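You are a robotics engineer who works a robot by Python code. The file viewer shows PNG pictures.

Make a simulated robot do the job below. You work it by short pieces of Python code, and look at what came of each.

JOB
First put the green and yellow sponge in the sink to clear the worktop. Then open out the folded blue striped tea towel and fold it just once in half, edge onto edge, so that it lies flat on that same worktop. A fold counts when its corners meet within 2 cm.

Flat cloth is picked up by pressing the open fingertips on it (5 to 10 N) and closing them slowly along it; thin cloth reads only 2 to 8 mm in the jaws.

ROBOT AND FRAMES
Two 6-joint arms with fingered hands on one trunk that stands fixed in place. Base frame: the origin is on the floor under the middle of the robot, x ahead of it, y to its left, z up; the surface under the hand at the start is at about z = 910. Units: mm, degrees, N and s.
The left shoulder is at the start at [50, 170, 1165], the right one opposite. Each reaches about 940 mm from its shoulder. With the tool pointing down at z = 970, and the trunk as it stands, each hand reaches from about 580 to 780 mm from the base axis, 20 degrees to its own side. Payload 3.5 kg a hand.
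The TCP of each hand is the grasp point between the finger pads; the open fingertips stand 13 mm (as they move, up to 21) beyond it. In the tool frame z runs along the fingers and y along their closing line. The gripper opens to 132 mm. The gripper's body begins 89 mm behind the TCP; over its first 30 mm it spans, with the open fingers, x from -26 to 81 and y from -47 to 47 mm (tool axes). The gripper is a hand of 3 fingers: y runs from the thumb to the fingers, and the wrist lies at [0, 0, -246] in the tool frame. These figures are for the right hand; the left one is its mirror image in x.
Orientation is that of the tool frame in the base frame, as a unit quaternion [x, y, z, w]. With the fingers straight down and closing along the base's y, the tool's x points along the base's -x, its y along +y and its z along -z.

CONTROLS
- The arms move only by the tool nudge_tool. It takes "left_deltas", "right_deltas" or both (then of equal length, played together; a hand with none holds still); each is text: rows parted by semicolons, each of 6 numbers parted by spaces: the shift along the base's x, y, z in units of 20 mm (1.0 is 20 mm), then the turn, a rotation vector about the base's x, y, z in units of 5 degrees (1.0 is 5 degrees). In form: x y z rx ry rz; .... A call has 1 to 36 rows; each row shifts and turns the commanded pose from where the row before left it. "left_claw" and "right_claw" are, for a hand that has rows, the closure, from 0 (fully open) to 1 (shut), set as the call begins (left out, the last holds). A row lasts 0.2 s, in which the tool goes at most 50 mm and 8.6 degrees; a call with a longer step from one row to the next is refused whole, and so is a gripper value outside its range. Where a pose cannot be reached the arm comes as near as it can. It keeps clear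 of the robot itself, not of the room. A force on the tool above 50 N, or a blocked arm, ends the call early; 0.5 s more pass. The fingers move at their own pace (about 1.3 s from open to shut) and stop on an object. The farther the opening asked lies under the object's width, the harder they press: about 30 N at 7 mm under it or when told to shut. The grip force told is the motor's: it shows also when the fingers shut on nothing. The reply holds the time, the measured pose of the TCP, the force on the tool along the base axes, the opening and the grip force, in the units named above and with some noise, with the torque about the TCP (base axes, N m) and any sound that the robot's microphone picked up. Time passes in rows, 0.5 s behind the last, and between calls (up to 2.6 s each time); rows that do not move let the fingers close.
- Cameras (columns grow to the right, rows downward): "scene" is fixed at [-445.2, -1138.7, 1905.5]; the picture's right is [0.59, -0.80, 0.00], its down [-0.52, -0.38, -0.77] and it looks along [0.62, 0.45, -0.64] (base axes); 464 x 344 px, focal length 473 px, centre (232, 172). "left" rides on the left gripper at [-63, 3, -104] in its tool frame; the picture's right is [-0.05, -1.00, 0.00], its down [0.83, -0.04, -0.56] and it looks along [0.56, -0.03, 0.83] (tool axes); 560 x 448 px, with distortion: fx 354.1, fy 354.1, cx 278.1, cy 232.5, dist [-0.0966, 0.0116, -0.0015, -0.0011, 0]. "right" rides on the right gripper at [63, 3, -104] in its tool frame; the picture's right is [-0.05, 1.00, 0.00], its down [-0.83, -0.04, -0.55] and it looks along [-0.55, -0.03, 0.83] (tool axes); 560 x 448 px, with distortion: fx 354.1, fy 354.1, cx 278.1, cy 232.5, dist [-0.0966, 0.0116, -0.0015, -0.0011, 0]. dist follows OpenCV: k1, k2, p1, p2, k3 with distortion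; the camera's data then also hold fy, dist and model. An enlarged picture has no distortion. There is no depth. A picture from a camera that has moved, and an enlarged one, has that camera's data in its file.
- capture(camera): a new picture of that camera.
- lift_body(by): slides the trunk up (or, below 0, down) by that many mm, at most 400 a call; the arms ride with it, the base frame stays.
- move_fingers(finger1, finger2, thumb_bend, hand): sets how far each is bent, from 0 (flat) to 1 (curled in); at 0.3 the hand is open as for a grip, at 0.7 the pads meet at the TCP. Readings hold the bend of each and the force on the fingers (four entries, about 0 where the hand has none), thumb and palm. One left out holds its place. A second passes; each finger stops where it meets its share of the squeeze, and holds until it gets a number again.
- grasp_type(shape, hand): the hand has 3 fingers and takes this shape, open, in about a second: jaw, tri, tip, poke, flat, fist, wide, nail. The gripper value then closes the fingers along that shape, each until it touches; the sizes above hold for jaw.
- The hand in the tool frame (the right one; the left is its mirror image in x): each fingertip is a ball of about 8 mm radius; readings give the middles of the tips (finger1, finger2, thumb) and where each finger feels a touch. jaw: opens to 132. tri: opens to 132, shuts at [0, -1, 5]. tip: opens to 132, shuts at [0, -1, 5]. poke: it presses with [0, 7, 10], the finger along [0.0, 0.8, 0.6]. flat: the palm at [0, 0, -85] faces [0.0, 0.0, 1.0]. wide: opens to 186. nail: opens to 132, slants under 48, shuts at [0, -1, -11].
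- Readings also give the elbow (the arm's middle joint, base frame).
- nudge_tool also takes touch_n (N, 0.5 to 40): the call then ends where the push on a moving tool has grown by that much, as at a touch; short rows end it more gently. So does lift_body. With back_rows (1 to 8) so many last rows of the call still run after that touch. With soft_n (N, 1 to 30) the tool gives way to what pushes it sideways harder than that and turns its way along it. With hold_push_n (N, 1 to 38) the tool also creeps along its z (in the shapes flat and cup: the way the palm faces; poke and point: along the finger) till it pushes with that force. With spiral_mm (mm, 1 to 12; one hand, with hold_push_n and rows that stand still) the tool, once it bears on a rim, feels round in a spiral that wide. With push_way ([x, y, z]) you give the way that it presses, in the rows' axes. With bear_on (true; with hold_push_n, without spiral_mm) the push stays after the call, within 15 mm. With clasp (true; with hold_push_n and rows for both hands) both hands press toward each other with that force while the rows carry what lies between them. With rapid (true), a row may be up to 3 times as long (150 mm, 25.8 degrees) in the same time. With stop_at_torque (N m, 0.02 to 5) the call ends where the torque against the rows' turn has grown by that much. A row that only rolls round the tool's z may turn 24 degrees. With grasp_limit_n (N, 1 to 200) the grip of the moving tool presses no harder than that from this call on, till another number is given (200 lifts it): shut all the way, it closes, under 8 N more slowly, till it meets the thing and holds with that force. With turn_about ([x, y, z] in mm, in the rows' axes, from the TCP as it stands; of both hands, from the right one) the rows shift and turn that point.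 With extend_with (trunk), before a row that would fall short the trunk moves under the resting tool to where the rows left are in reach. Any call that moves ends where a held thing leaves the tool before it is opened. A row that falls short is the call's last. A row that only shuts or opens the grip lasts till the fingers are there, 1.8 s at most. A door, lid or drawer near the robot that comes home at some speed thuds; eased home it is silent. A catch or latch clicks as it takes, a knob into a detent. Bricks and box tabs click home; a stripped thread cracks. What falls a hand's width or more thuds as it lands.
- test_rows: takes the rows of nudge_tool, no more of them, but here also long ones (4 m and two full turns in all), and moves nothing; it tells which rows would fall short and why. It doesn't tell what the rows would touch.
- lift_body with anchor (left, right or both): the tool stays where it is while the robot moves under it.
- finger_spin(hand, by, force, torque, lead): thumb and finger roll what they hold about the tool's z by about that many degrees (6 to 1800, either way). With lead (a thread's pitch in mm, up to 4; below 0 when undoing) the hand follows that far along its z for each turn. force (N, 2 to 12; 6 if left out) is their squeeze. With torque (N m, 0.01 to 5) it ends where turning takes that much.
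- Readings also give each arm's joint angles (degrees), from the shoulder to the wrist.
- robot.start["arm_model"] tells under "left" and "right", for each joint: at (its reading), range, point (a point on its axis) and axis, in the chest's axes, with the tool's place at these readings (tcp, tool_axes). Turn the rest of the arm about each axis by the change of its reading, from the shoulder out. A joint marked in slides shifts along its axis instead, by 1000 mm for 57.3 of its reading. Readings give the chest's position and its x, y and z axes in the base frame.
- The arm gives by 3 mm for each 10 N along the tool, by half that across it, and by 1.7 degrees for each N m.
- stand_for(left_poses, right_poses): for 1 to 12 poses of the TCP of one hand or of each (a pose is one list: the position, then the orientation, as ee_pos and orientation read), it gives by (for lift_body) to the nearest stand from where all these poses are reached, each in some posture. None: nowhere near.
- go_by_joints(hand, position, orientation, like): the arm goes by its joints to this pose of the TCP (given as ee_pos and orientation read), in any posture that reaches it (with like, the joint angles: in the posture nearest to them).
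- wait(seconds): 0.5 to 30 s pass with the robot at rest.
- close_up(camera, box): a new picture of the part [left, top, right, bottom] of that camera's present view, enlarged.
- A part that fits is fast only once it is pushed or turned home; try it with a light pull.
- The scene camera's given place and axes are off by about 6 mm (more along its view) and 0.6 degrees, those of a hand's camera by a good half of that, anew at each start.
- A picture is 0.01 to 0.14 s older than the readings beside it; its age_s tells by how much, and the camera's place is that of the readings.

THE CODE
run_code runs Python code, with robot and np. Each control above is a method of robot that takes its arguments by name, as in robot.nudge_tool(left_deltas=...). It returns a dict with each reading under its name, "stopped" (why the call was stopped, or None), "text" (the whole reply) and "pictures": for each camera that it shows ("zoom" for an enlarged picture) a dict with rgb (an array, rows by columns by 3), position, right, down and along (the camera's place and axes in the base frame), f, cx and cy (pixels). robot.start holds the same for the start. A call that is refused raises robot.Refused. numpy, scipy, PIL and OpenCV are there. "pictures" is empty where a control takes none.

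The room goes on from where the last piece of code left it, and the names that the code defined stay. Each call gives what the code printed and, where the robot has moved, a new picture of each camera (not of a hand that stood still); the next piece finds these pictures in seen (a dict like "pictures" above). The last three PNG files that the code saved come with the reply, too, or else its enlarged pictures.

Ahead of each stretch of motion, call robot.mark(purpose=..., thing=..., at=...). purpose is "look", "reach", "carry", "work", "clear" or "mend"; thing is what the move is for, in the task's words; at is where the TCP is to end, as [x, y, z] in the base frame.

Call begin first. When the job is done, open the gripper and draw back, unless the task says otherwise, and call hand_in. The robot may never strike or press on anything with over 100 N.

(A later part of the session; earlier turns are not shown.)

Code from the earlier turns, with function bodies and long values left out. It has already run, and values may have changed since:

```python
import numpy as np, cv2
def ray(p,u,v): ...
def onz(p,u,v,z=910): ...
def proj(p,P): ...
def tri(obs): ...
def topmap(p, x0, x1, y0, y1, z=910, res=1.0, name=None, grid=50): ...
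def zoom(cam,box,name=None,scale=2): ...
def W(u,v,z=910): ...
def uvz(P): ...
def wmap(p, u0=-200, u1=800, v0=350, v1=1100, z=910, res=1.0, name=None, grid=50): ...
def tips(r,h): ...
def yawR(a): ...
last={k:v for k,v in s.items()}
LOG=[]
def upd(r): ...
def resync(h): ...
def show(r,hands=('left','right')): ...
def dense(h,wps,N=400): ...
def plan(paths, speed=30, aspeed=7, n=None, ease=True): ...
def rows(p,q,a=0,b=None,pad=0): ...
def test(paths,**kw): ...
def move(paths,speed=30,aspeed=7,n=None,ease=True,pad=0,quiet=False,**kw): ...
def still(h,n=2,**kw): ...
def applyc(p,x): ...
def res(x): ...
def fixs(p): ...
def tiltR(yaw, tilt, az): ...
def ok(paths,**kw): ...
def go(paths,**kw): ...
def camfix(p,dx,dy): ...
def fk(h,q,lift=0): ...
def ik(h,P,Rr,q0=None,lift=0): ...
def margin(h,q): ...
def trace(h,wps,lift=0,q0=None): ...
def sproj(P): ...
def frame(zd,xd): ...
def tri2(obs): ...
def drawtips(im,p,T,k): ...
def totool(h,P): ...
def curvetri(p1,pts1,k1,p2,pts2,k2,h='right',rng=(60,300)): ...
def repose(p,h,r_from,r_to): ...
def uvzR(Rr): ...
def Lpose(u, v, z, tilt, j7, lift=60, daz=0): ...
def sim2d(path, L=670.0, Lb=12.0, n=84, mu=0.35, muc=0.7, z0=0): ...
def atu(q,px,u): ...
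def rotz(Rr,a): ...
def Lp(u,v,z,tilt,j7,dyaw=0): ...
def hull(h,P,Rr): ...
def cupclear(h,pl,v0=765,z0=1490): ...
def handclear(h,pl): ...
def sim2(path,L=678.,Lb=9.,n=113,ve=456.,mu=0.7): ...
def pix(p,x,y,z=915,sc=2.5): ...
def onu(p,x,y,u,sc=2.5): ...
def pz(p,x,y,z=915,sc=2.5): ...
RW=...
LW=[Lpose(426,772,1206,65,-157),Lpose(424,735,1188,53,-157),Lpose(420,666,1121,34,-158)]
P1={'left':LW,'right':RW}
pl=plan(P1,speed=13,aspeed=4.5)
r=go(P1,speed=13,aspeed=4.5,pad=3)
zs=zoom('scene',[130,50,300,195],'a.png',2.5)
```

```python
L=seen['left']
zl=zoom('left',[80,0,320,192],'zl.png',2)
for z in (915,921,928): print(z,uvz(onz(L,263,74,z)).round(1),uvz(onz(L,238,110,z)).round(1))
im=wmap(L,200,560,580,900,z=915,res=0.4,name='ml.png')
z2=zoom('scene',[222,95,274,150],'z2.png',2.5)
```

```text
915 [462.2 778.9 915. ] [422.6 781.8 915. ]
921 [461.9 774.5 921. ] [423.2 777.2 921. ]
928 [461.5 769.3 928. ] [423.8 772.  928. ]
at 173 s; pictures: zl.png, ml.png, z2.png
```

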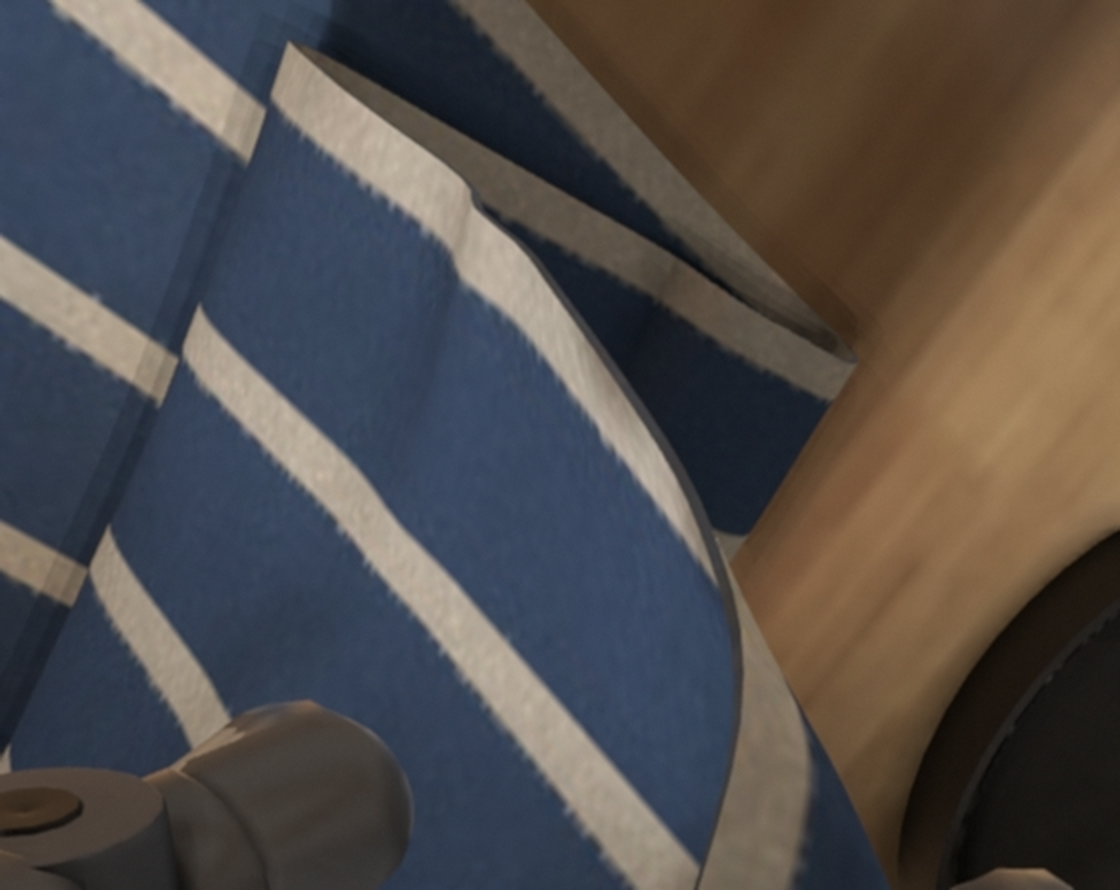

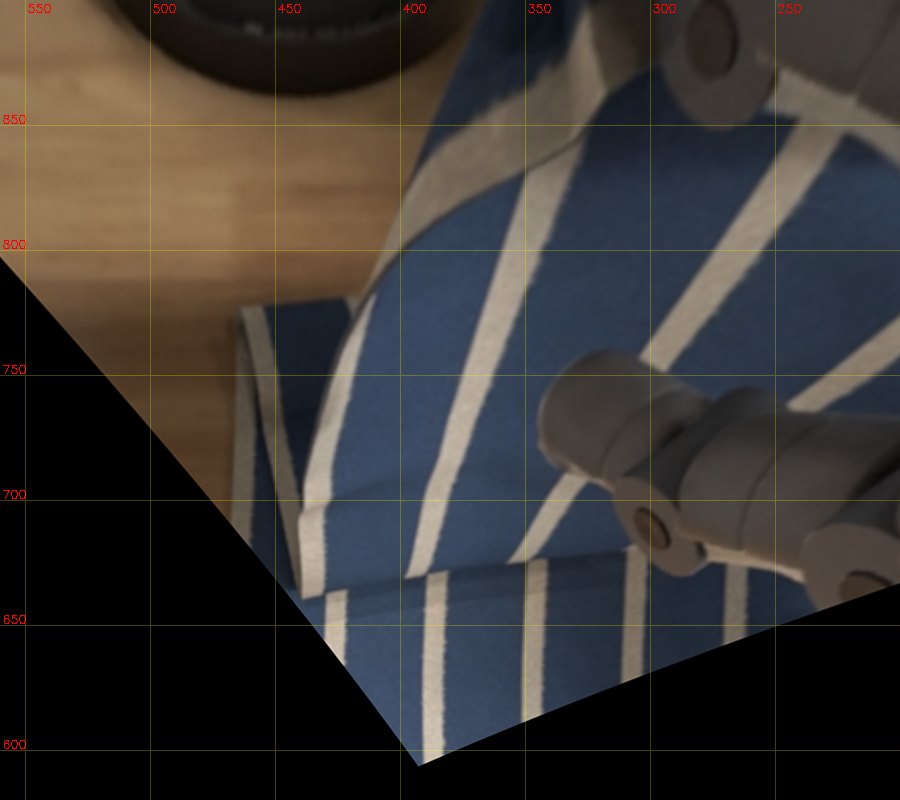

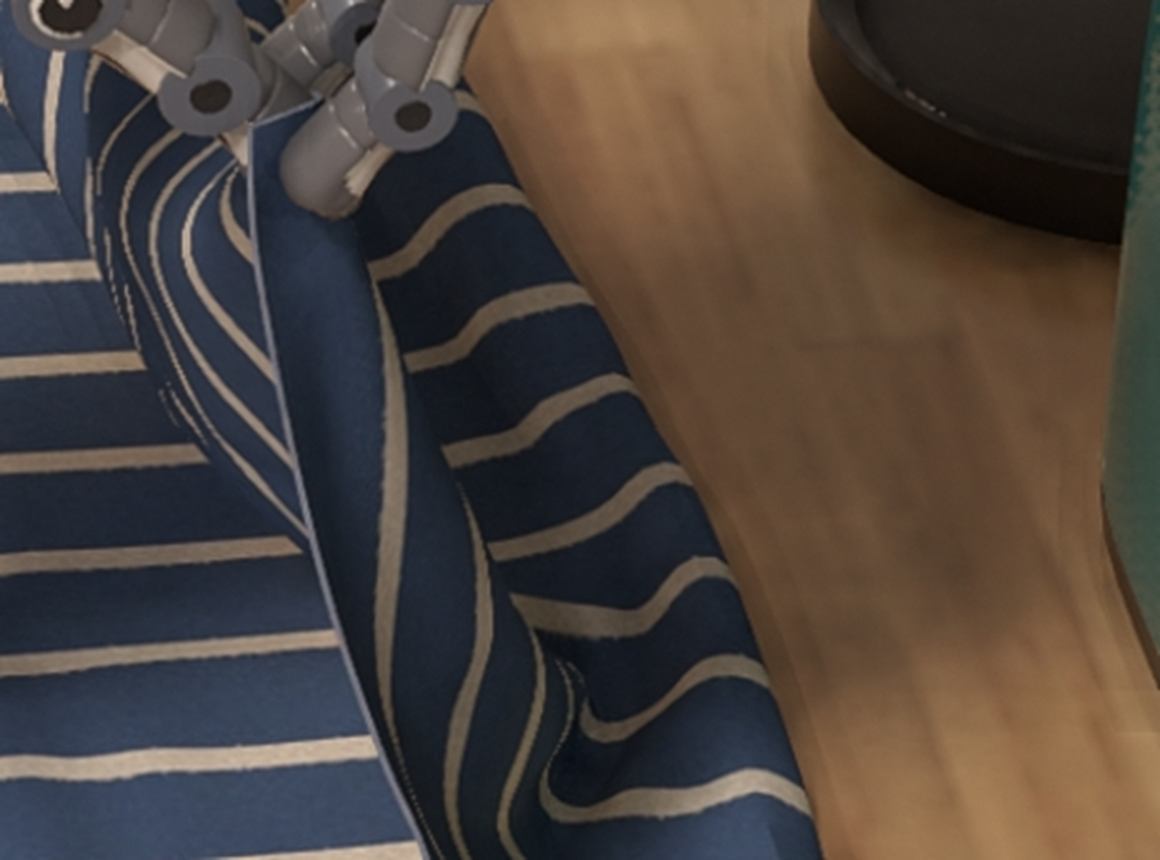

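```python
RW=[(W(11,700,1208),frame((0.24,0.26,-0.93),(1,0,0.25))),(W(10,735,1226),frame((0.36,0.37,-0.85),(1,0,0.42)))]
LW=[Lpose(428,715,1168,47,-157),Lpose(436,762,1200,63,-157)]
P1={'left':LW,'right':RW}
trace('left',LW,60); trace('right',RW,60)
pl=plan(P1,speed=13,aspeed=4.5)
for h in pl: print(h,cupclear(h,pl),handclear(h,pl))
print(np.linalg.norm(pl['left'][0]-pl['right'][0],axis=1).round())
robot.mark(purpose='mend',thing='blue striped tea towel',at=W(436,762,1200).round().tolist())
r=go(P1,speed=13,aspeed=4.5,pad=4)
print([l for l in r['text'].split('\n') if 'mean' in l])
zs=zoom('scene',[130,50,300,195],'a.png',2.5)
z2=zoom('scene',[215,85,300,185],'z2.png',2.5)
im=wmap(fixs(zs),-80,560,420,900,z=915,res=0.6,name='m.png')
```

```text
left [ 428.  715. 1168.] tz [ 0.24  0.69 -0.68] q [ -26.   99.   15.   -0.  -53. -157.] margin 7.2
left [ 436.  762. 1200.] tz [ 0.28  0.85 -0.45] q [ -27.   97.   15.   -0.  -34. -157.] margin 6.0
right [  11.  700. 1208.] tz [ 0.24  0.26 -0.93] q [ 41. 114.   6.  13. -97.  10.] margin 17.9
right [  10.  735. 1226.] tz [ 0.36  0.37 -0.85] q [ 44. 113.   6.  21. -90.   9.] margin 24.6
left [167. 164. 158. 152. 147. 143. 139. 138. 139. 138. 138. 140. 141.] [328. 327. 325. 323. 321. 320. 319. 319. 320. 321. 323. 325. 326.]
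right [94. 92. 88. 83. 79. 75. 72. 68. 66. 64. 62. 59. 58.] [74. 72. 68. 66. 64. 63. 63. 65. 68. 73. 78. 83. 86.]
[413. 413. 414. 415. 416. 417. 419. 420. 421. 423. 425. 427. 428.]
t 175.8 stopped None
  left uvz [ 436.4  761.6 1200.6] F [0.2, 0.2, 0.2] w 41.5 gf 0.0 J [-26.7, 97.5, 0.0, 14.7, -0.5, -34.3, -156.7] ff [0.1, 0.1, 0.0, 0.1, 0.0, 0.0]
  right uvz [  10.4  732.8 1226.6] F [0.6, -0.6, 0.0] w 0.0 gf 25.2 J [44.1, 113.9, 0.0, 6.3, 20.7, -90.2, 9.5] ff [0.0, 0.0, 0.0, 0.0, 0.0, 0.0]
['left_mean force: [-0.4, -0.1, -0.2]', 'right_mean force: [-0.04, 0.19, -0.18]']
at 178 s; pictures: scene, right, left, a.png, z2.png, m.png
```

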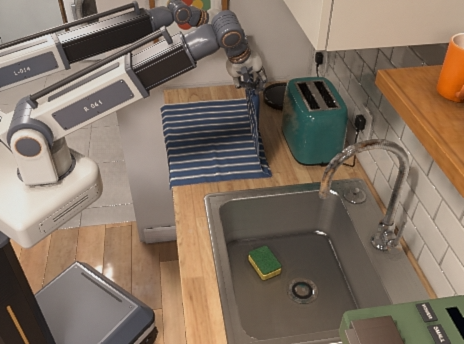

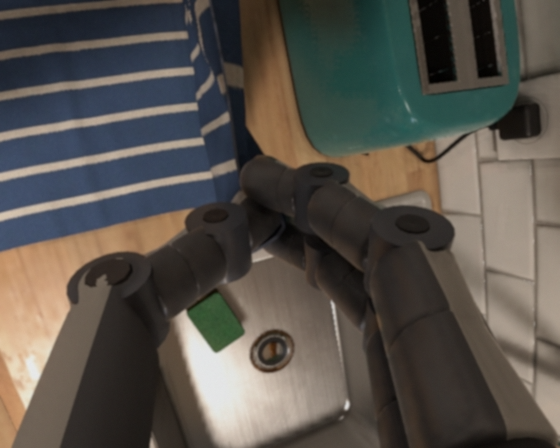

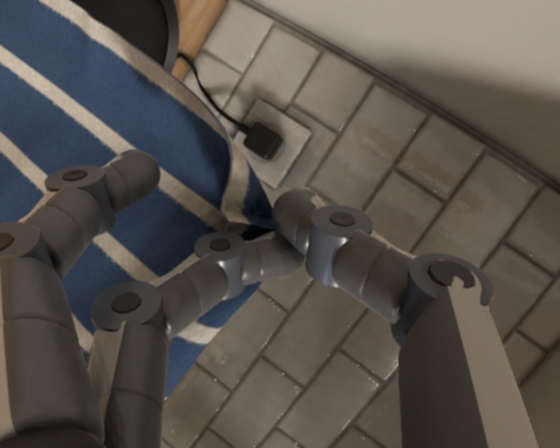

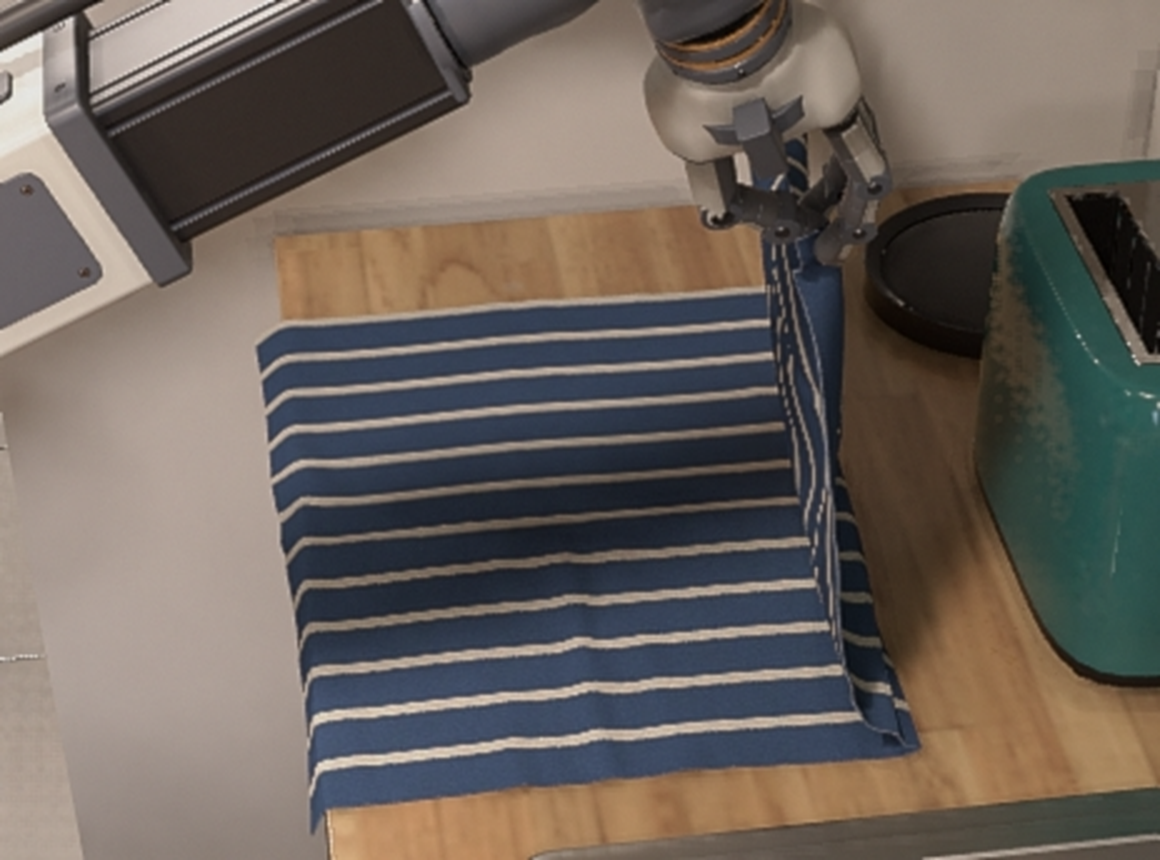

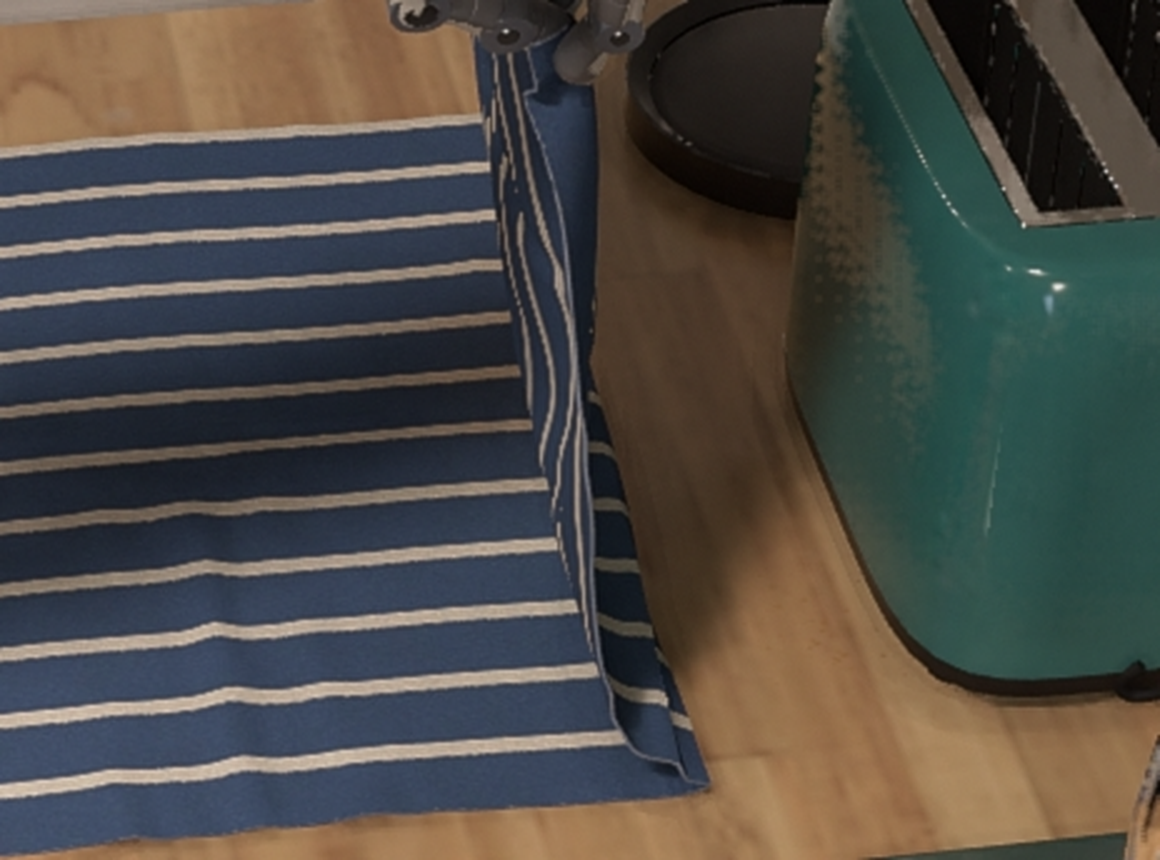

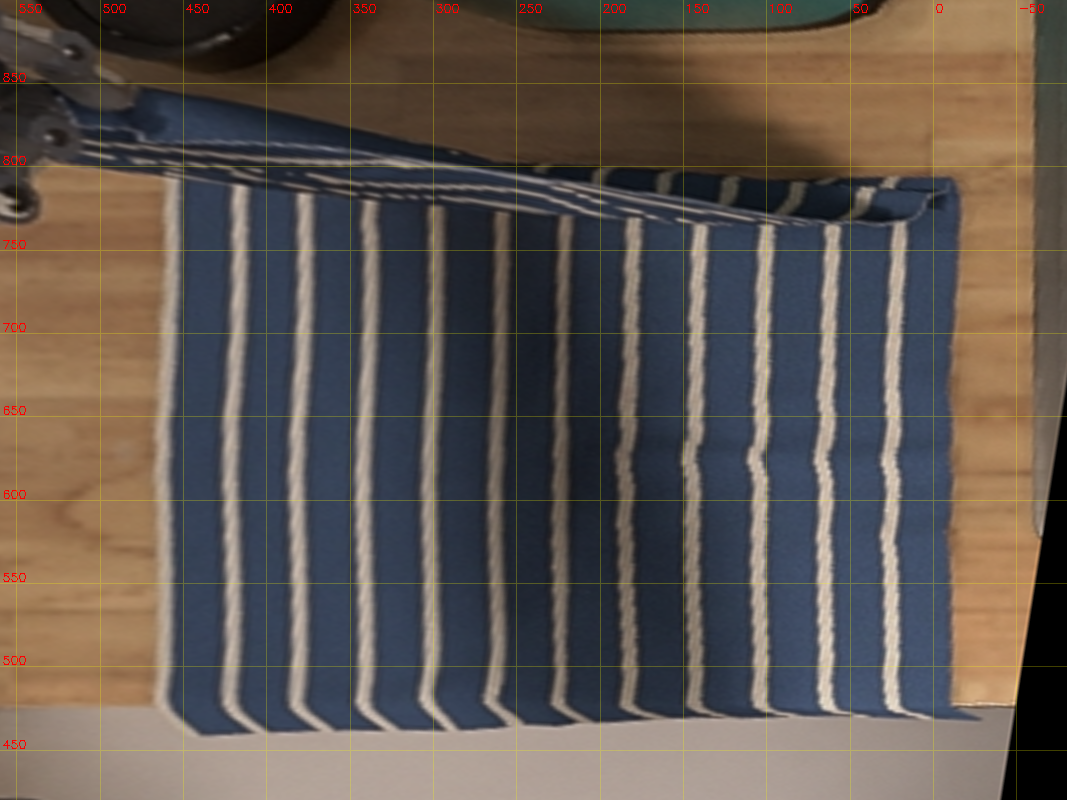

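```python
RW=[(W(9,705,1200),frame((0.24,0.26,-0.93),(1,0,0.25))),(W(9,650,1145),frame((0.08,0.1,-1),(1,0,0.08)))]
LW=[Lpose(441,716,1175,49,-157),Lpose(444,652,1117,32,-158)]
P1={'left':LW,'right':RW}
trace('left',LW,60); trace('right',RW,60)
pl=plan(P1,speed=13,aspeed=4.5)
for h in pl: print(h,cupclear(h,pl),handclear(h,pl))
print(np.linalg.norm(pl['left'][0]-pl['right'][0],axis=1).round())
robot.mark(purpose='work',thing='blue striped tea towel',at=W(9,650,1145).round().tolist())
r=go(P1,speed=13,aspeed=4.5,pad=4)
print([l for l in r['text'].split('\n') if 'mean' in l])
zs=zoom('scene',[130,50,300,195],'a.png',2.5)
z2=zoom('scene',[215,85,300,185],'z2.png',2.5)
im=wmap(fixs(zs),-80,560,420,900,z=915,res=0.6,name='m.png')
```

```text
left [ 441.  716. 1175.] tz [ 0.25  0.71 -0.66] q [ -25.  100.   15.   -0.  -51. -157.] margin 7.3
left [ 444.  652. 1117.] tz [ 0.19  0.49 -0.85] q [ -24.   99.   14.   -0.  -67. -158.] margin 8.8
right [   9.  705. 1200.] tz [ 0.24  0.26 -0.93] q [ 41. 113.   6.  13. -96.   9.] margin 18.8
right [   9.  650. 1145.] tz [ 0.08  0.1  -0.99] q [  36.  109.    5.    4. -103.   10.] margin 12.3
left [141. 139. 139. 141. 142. 142. 144. 146. 147. 149. 153. 159. 165. 169.] [326. 326. 326. 326. 327. 327. 330. 332. 335. 338. 341. 344. 347. 349.]
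right [58. 59. 62. 67. 72. 78. 84. 89. 89. 90. 91. 92. 93. 94.] [ 86.  83.  76.  71.  67.  64.  65.  68.  72.  78.  85.  93. 103. 108.]
[428. 428. 430. 431. 432. 433. 434. 434. 435. 435. 436. 436. 436. 436.]
t 182.1 stopped None
  left uvz [ 444.4  651.9 1117.8] F [-1.7, -1.3, 0.3] w 41.3 gf 0.1 J [-23.7, 98.9, 0.0, 14.1, -0.3, -66.5, -158.4] ff [0.0, 0.0, 0.0, 0.0, 0.0, 0.0]
  right uvz [  10.8  648.2 1147.4] F [1.9, 0.9, -0.8] w 0.0 gf 25.5 J [36.0, 109.5, 0.0, 4.6, 4.0, -102.8, 10.5] ff [0.0, 0.0, 0.1, 0.0, 0.1, 0.0]
['left_mean force: [-1.28, -1.06, -0.02]', 'right_mean force: [1.28, 1.42, -0.31]']
at 182 s; pictures: scene, right, left, a.png, z2.png, m.png
```

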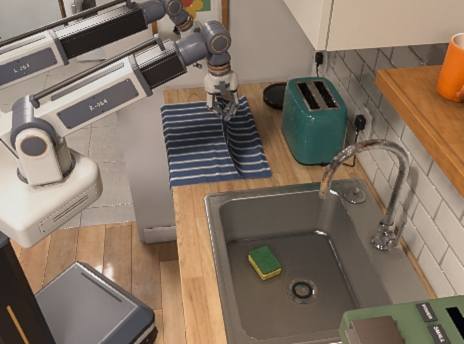

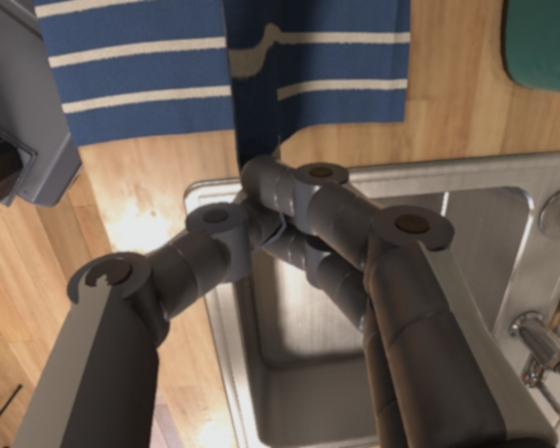

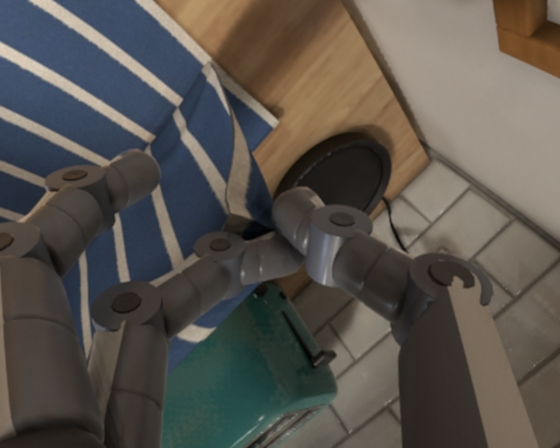

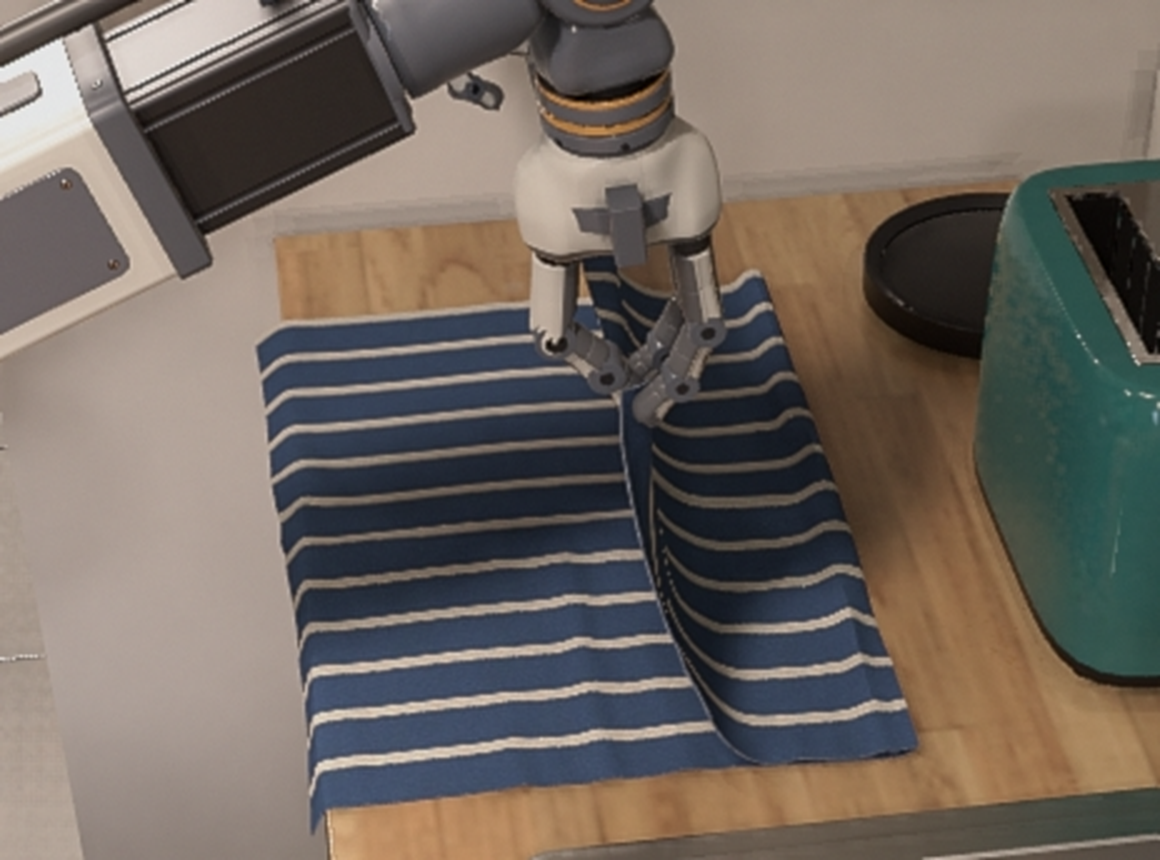

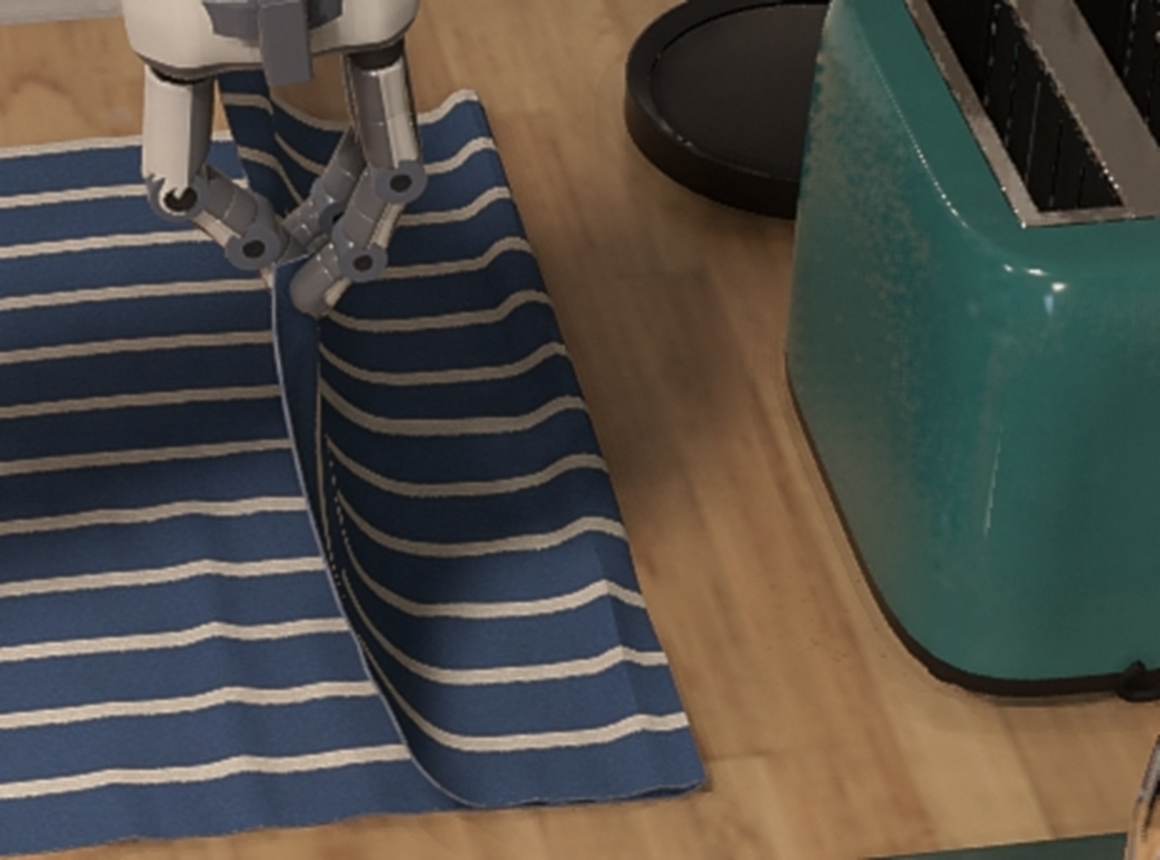

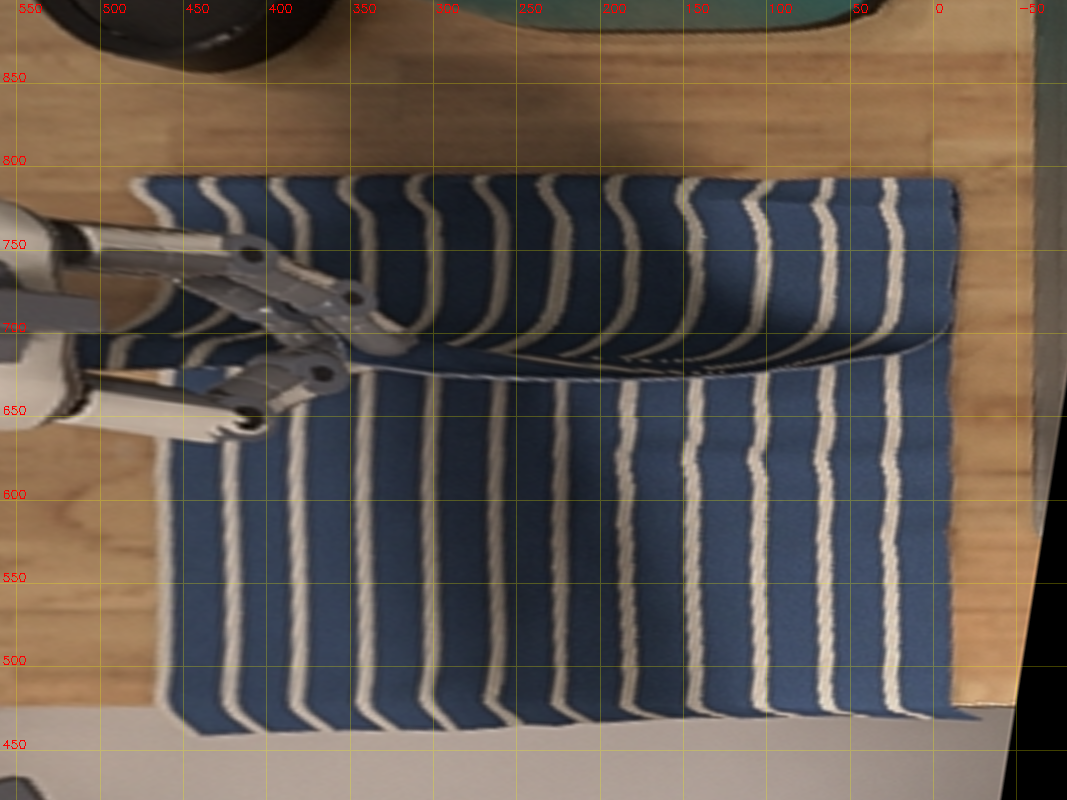

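```python
zl=zoom('left',[60,130,380,448],'zl.png',2)
z2=zoom('scene',[205,70,255,125],'z2.png',2.5)
zr=zoom('right',[170,0,410,270],'zr.png',2)
print('right tips',[uvz(t).round(1) for t in tips(last,'right')]); print('left tips',[uvz(t).round(1) for t in tips(last,'left')])
print(proj(fixs(z2),tips(last,'left'))*2.5)
```

```text
right tips [array([  23.5,  647. , 1144.1]), array([-6.0000e-01,  6.5110e+02,  1.1404e+03]), array([  11.5,  642.8, 1143.1])]
left tips [array([ 423.6,  617.9, 1086.1]), array([ 436.2,  658.5, 1124.6]), array([ 449.3,  657.3, 1118.7])]
[[ 115.69819002  -58.25797755]
 [ 280.44967885 -251.03156944]
 [ 268.81948551 -252.61128717]]
at 182 s; pictures: zl.png, z2.png, zr.png
```

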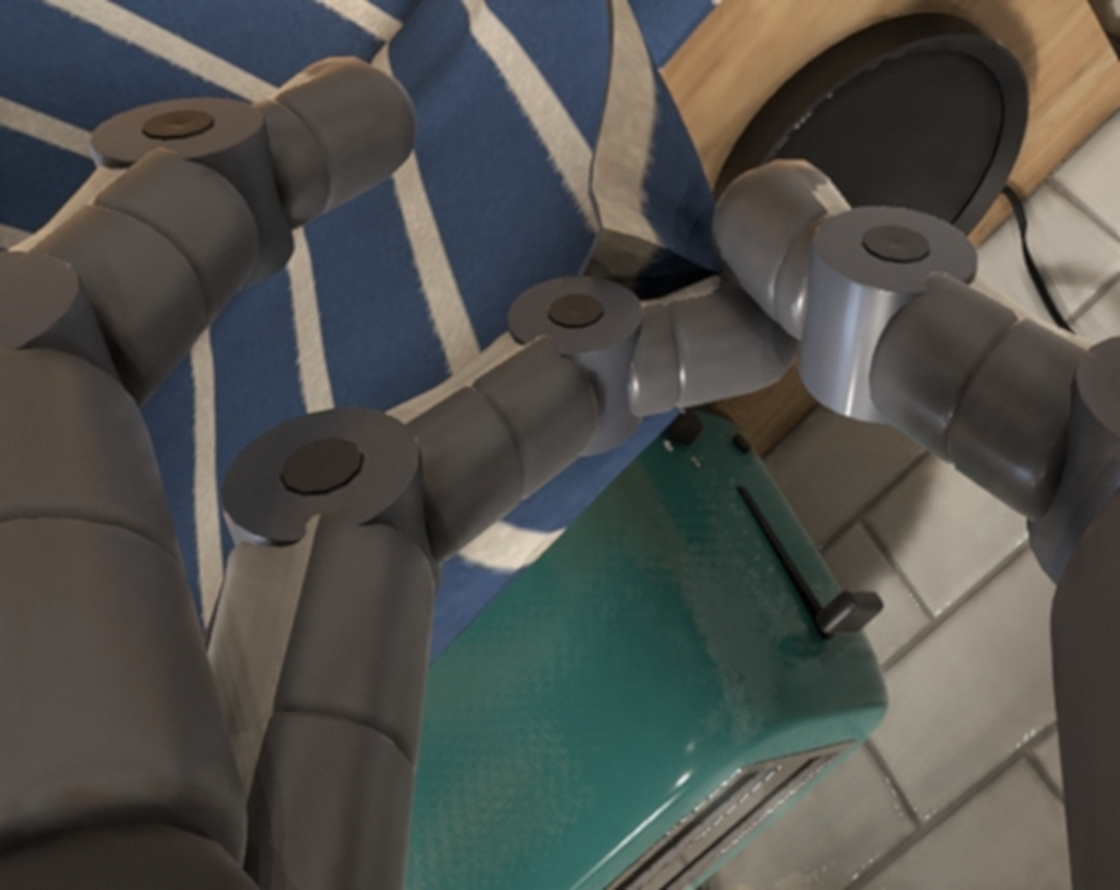

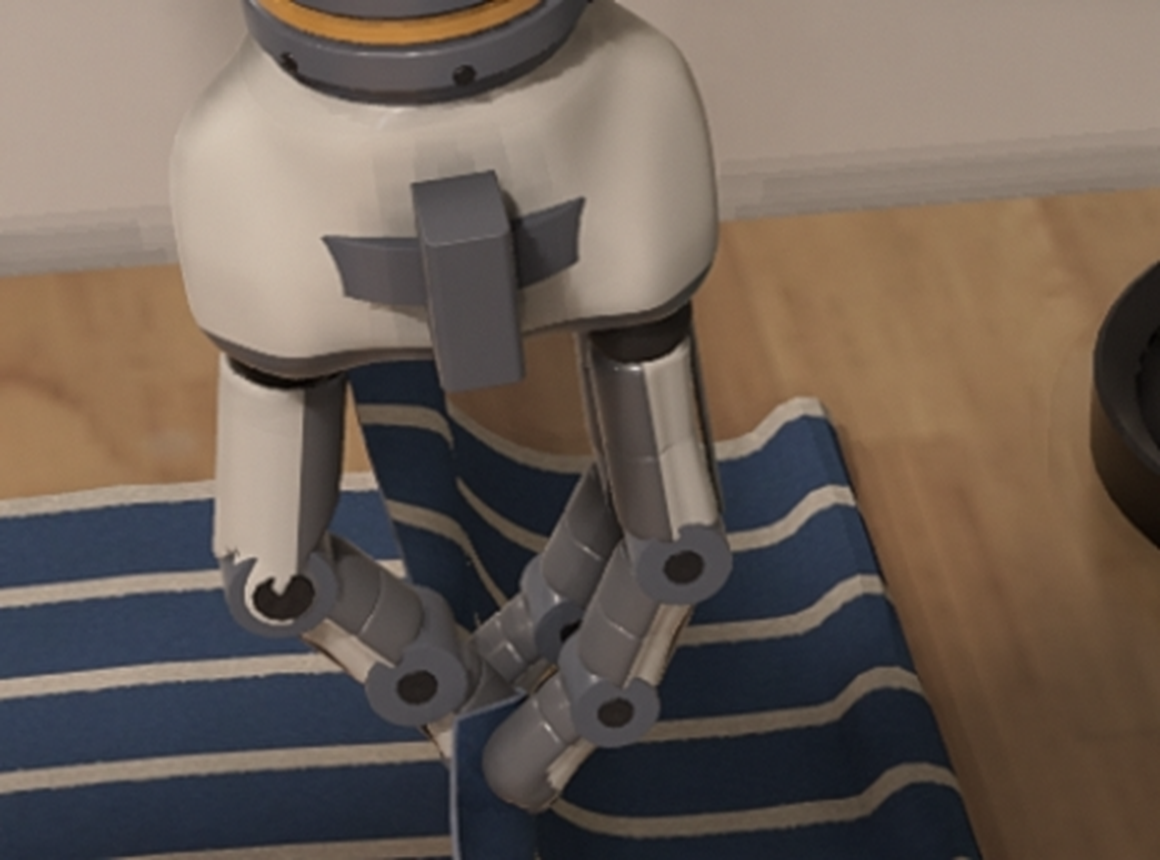

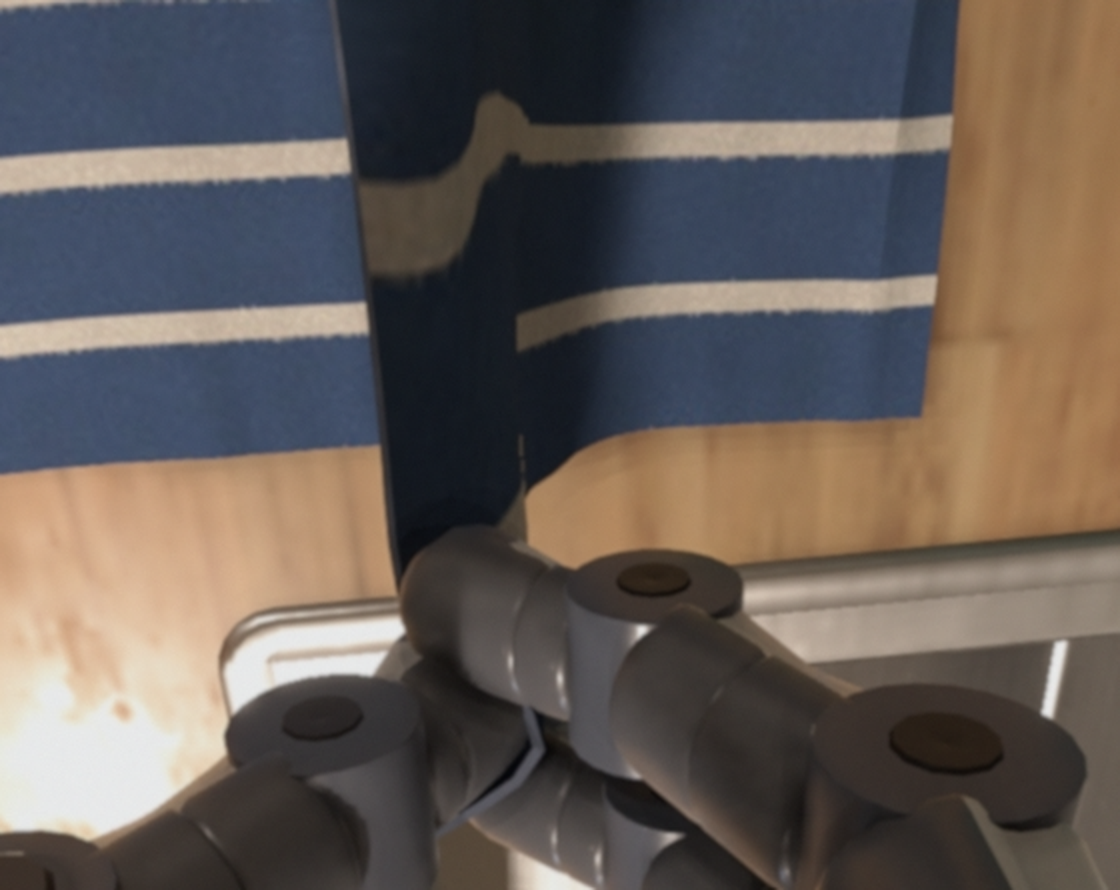

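```python
RW=[(W(10,572,1065),frame((-0.1,-0.08,-1),(1,0,0))),(W(11,512,996),frame((-0.25,-0.2,-1),(1,0,0))),(W(12,480,955),frame((-0.35,-0.28,-1),(1,0,0))),(W(12,469,938),frame((-0.38,-0.31,-1),(1,0,0)))]
LW=[Lpose(445,590,1051,19,-160),Lpose(446,541,991,8,-162),Lpose(446,510,951,2,-163),Lpose(446,499,935,0,-163)]
trace('left',LW,60); trace('right',RW,60)
P1={'left':LW,'right':RW}
print(ok(P1,speed=13,aspeed=4.5))
for P,Rr in LW: print([uvz(Rr.apply(e)).round(2) for e in np.eye(3)])
seenb={}
for r in LOG:
    for h in('left','right'):
        k=[x for x in r if x.startswith(h) and 'bend' in x]
        if k and h+'_fingertips' in r:
            b=r[k[0]]; b=list(b.values()) if isinstance(b,dict) else b
            t=r[h+'_fingertips']
            seenb[('f',round(b[0],2))]=t[0][1:]; seenb[('t',round(b[-1],2))]=t[2][1:]
print(k)
for k_ in sorted(seenb): print(k_,seenb[k_])
```

```text
left [ 445.  590. 1051.] tz [ 0.13  0.3  -0.95] q [ -22.   95.   14.   -0.  -76. -160.] margin 12.0
left [446. 541. 991.] tz [ 0.06  0.13 -0.99] q [ -20.   91.   14.   -0.  -83. -162.] margin 10.0
left [446. 510. 951.] tz [ 0.02  0.03 -1.  ] q [ -19.   88.   13.   -0.  -86. -163.] margin 9.0
left [446. 499. 935.] tz [ 0.  0. -1.] q [ -19.   86.   13.   -0.  -86. -163.] margin 9.0
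right [  10.  572. 1065.] tz [-0.1  -0.08 -0.99] q [  30.  101.    2.   -4. -106.   14.] margin 8.6
right [ 11. 512. 996.] tz [-0.24 -0.19 -0.95] q [  24.   91.    1.   -9. -106.   18.] margin 3.4
right [ 12. 480. 955.] tz [-0.32 -0.26 -0.91] q [  21.   84.    0.  -11. -105.   21.] margin 2.2
right [ 12. 469. 938.] tz [-0.34 -0.28 -0.9 ] q [  20.   81.    0.  -11. -105.   22.] margin 2.2
True
[array([-0.74,  0.67,  0.11]), array([-0.66, -0.68, -0.31]), array([ 0.13,  0.3 , -0.95])]
[array([-0.73,  0.68,  0.04]), array([-0.68, -0.72, -0.13]), array([ 0.06,  0.13, -0.99])]
[array([-0.73,  0.68,  0.01]), array([-0.68, -0.73, -0.03]), array([ 0.02,  0.03, -1.  ])]
[array([-0.73,  0.69,  0.  ]), array([-0.69, -0.73,  0.  ]), array([ 0.,  0., -1.])]
['right_bend']
('f', 0.3) [74.3, 4.6]
('f', 0.45) [49.2, 5.8]
('f', 0.46) [46.7, 4.6]
('f', 0.47) [45.8, 5.1]
('f', 0.48) [43.6, 5.5]
('f', 0.5) [39.8, 4.7]
('f', 0.54) [35.2, 5.3]
('f', 0.56) [31.1, 5.9]
('f', 0.57) [30.0, 5.0]
('f', 0.59) [25.3, 6.6]
('f', 0.6) [24.4, 6.5]
('f', 0.62) [21.8, 4.4]
('f', 0.63) [19.2, 5.2]
('f', 0.65) [15.4, 5.3]
('f', 0.66) [15.2, 5.1]
('f', 0.69) [9.0, 5.9]
('f', 0.7) [6.9, 5.3]
('f', 0.71) [2.7, 5.8]
('f', 0.72) [2.1, 5.6]
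('f', 0.73) [-1.4, 5.2]
('f', 0.74) [-1.6, 4.2]
('t', 0.3) [-75.9, 4.0]
('t', 0.31) [-76.7, 3.0]
('t', 0.45) [-51.0, 4.6]
('t', 0.47) [-50.0, 4.3]
('t', 0.5) [-42.2, 4.0]
('t', 0.54) [-36.0, 4.1]
('t', 0.56) [-32.4, 4.2]
('t', 0.57) [-31.1, 3.9]
('t', 0.61) [-24.7, 3.8]
('t', 0.63) [-18.9, 3.3]
('t', 0.65) [-16.8, 4.5]
('t', 0.69) [-9.0, 4.3]
('t', 0.7) [-5.8, 3.8]
('t', 0.71) [-6.7, 2.9]
('t', 0.72) [-6.7, 2.9]
at 182 s; pictures: scene
```

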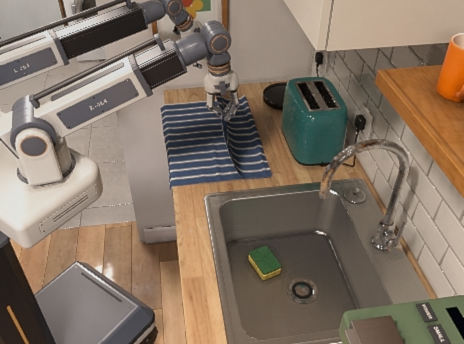

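```python
RW=[(W(10,572,1065),frame((-0.1,-0.08,-1),(1,0,0))),(W(11,512,996),frame((-0.25,-0.2,-1),(1,0,0))),(W(12,490,968),frame((-0.32,-0.26,-1),(1,0,0)))]
LW=[Lpose(444,590,1051,19,-161),Lpose(445,541,991,8,-165),Lpose(445,520,964,4,-167)]
P1={'left':LW,'right':RW}
pl=plan(P1,speed=15,aspeed=4.5); print(np.linalg.norm(pl['left'][0]-pl['right'][0],axis=1).round())
robot.mark(purpose='work',thing='blue striped tea towel',at=W(12,469,938).round().tolist())
r=go(P1,speed=15,aspeed=4.5,pad=3)
print([l for l in r['text'].split('\n') if 'mean' in l])
zs=zoom('scene',[130,70,290,195],'a.png',2.5)
z2=zoom('scene',[150,135,230,195],'z2.png',2.5)
im=wmap(fixs(zs),-80,560,420,900,z=915,res=0.6,name='m.png')
```

```text
[436. 436. 435. 435. 435. 435. 435. 435. 435. 435. 435. 435. 435. 435.
 435. 435. 435. 434. 434.]
t 186.6 stopped None
  left uvz [444.5 518.2 964.3] F [-3.1, -2.1, -0.4] w 41.2 gf 0.1 J [-19.4, 88.8, 0.0, 13.2, 0.0, -84.5, -167.4] ff [0.0, 0.0, 0.0, 0.0, 0.0, 0.0]
  right uvz [ 13.  487.3 968.2] F [2.2, 2.7, -0.2] w 0.0 gf 25.1 J [21.4, 86.4, 0.0, 0.4, -10.5, -106.1, 20.2] ff [0.0, 0.1, 0.0, 0.1, 0.0, 0.0]
['left_mean force: [-2.26, -1.57, -0.21]', 'right_mean force: [1.87, 1.56, -0.41]']
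at 188 s; pictures: scene, right, left, a.png, z2.png, m.png
```

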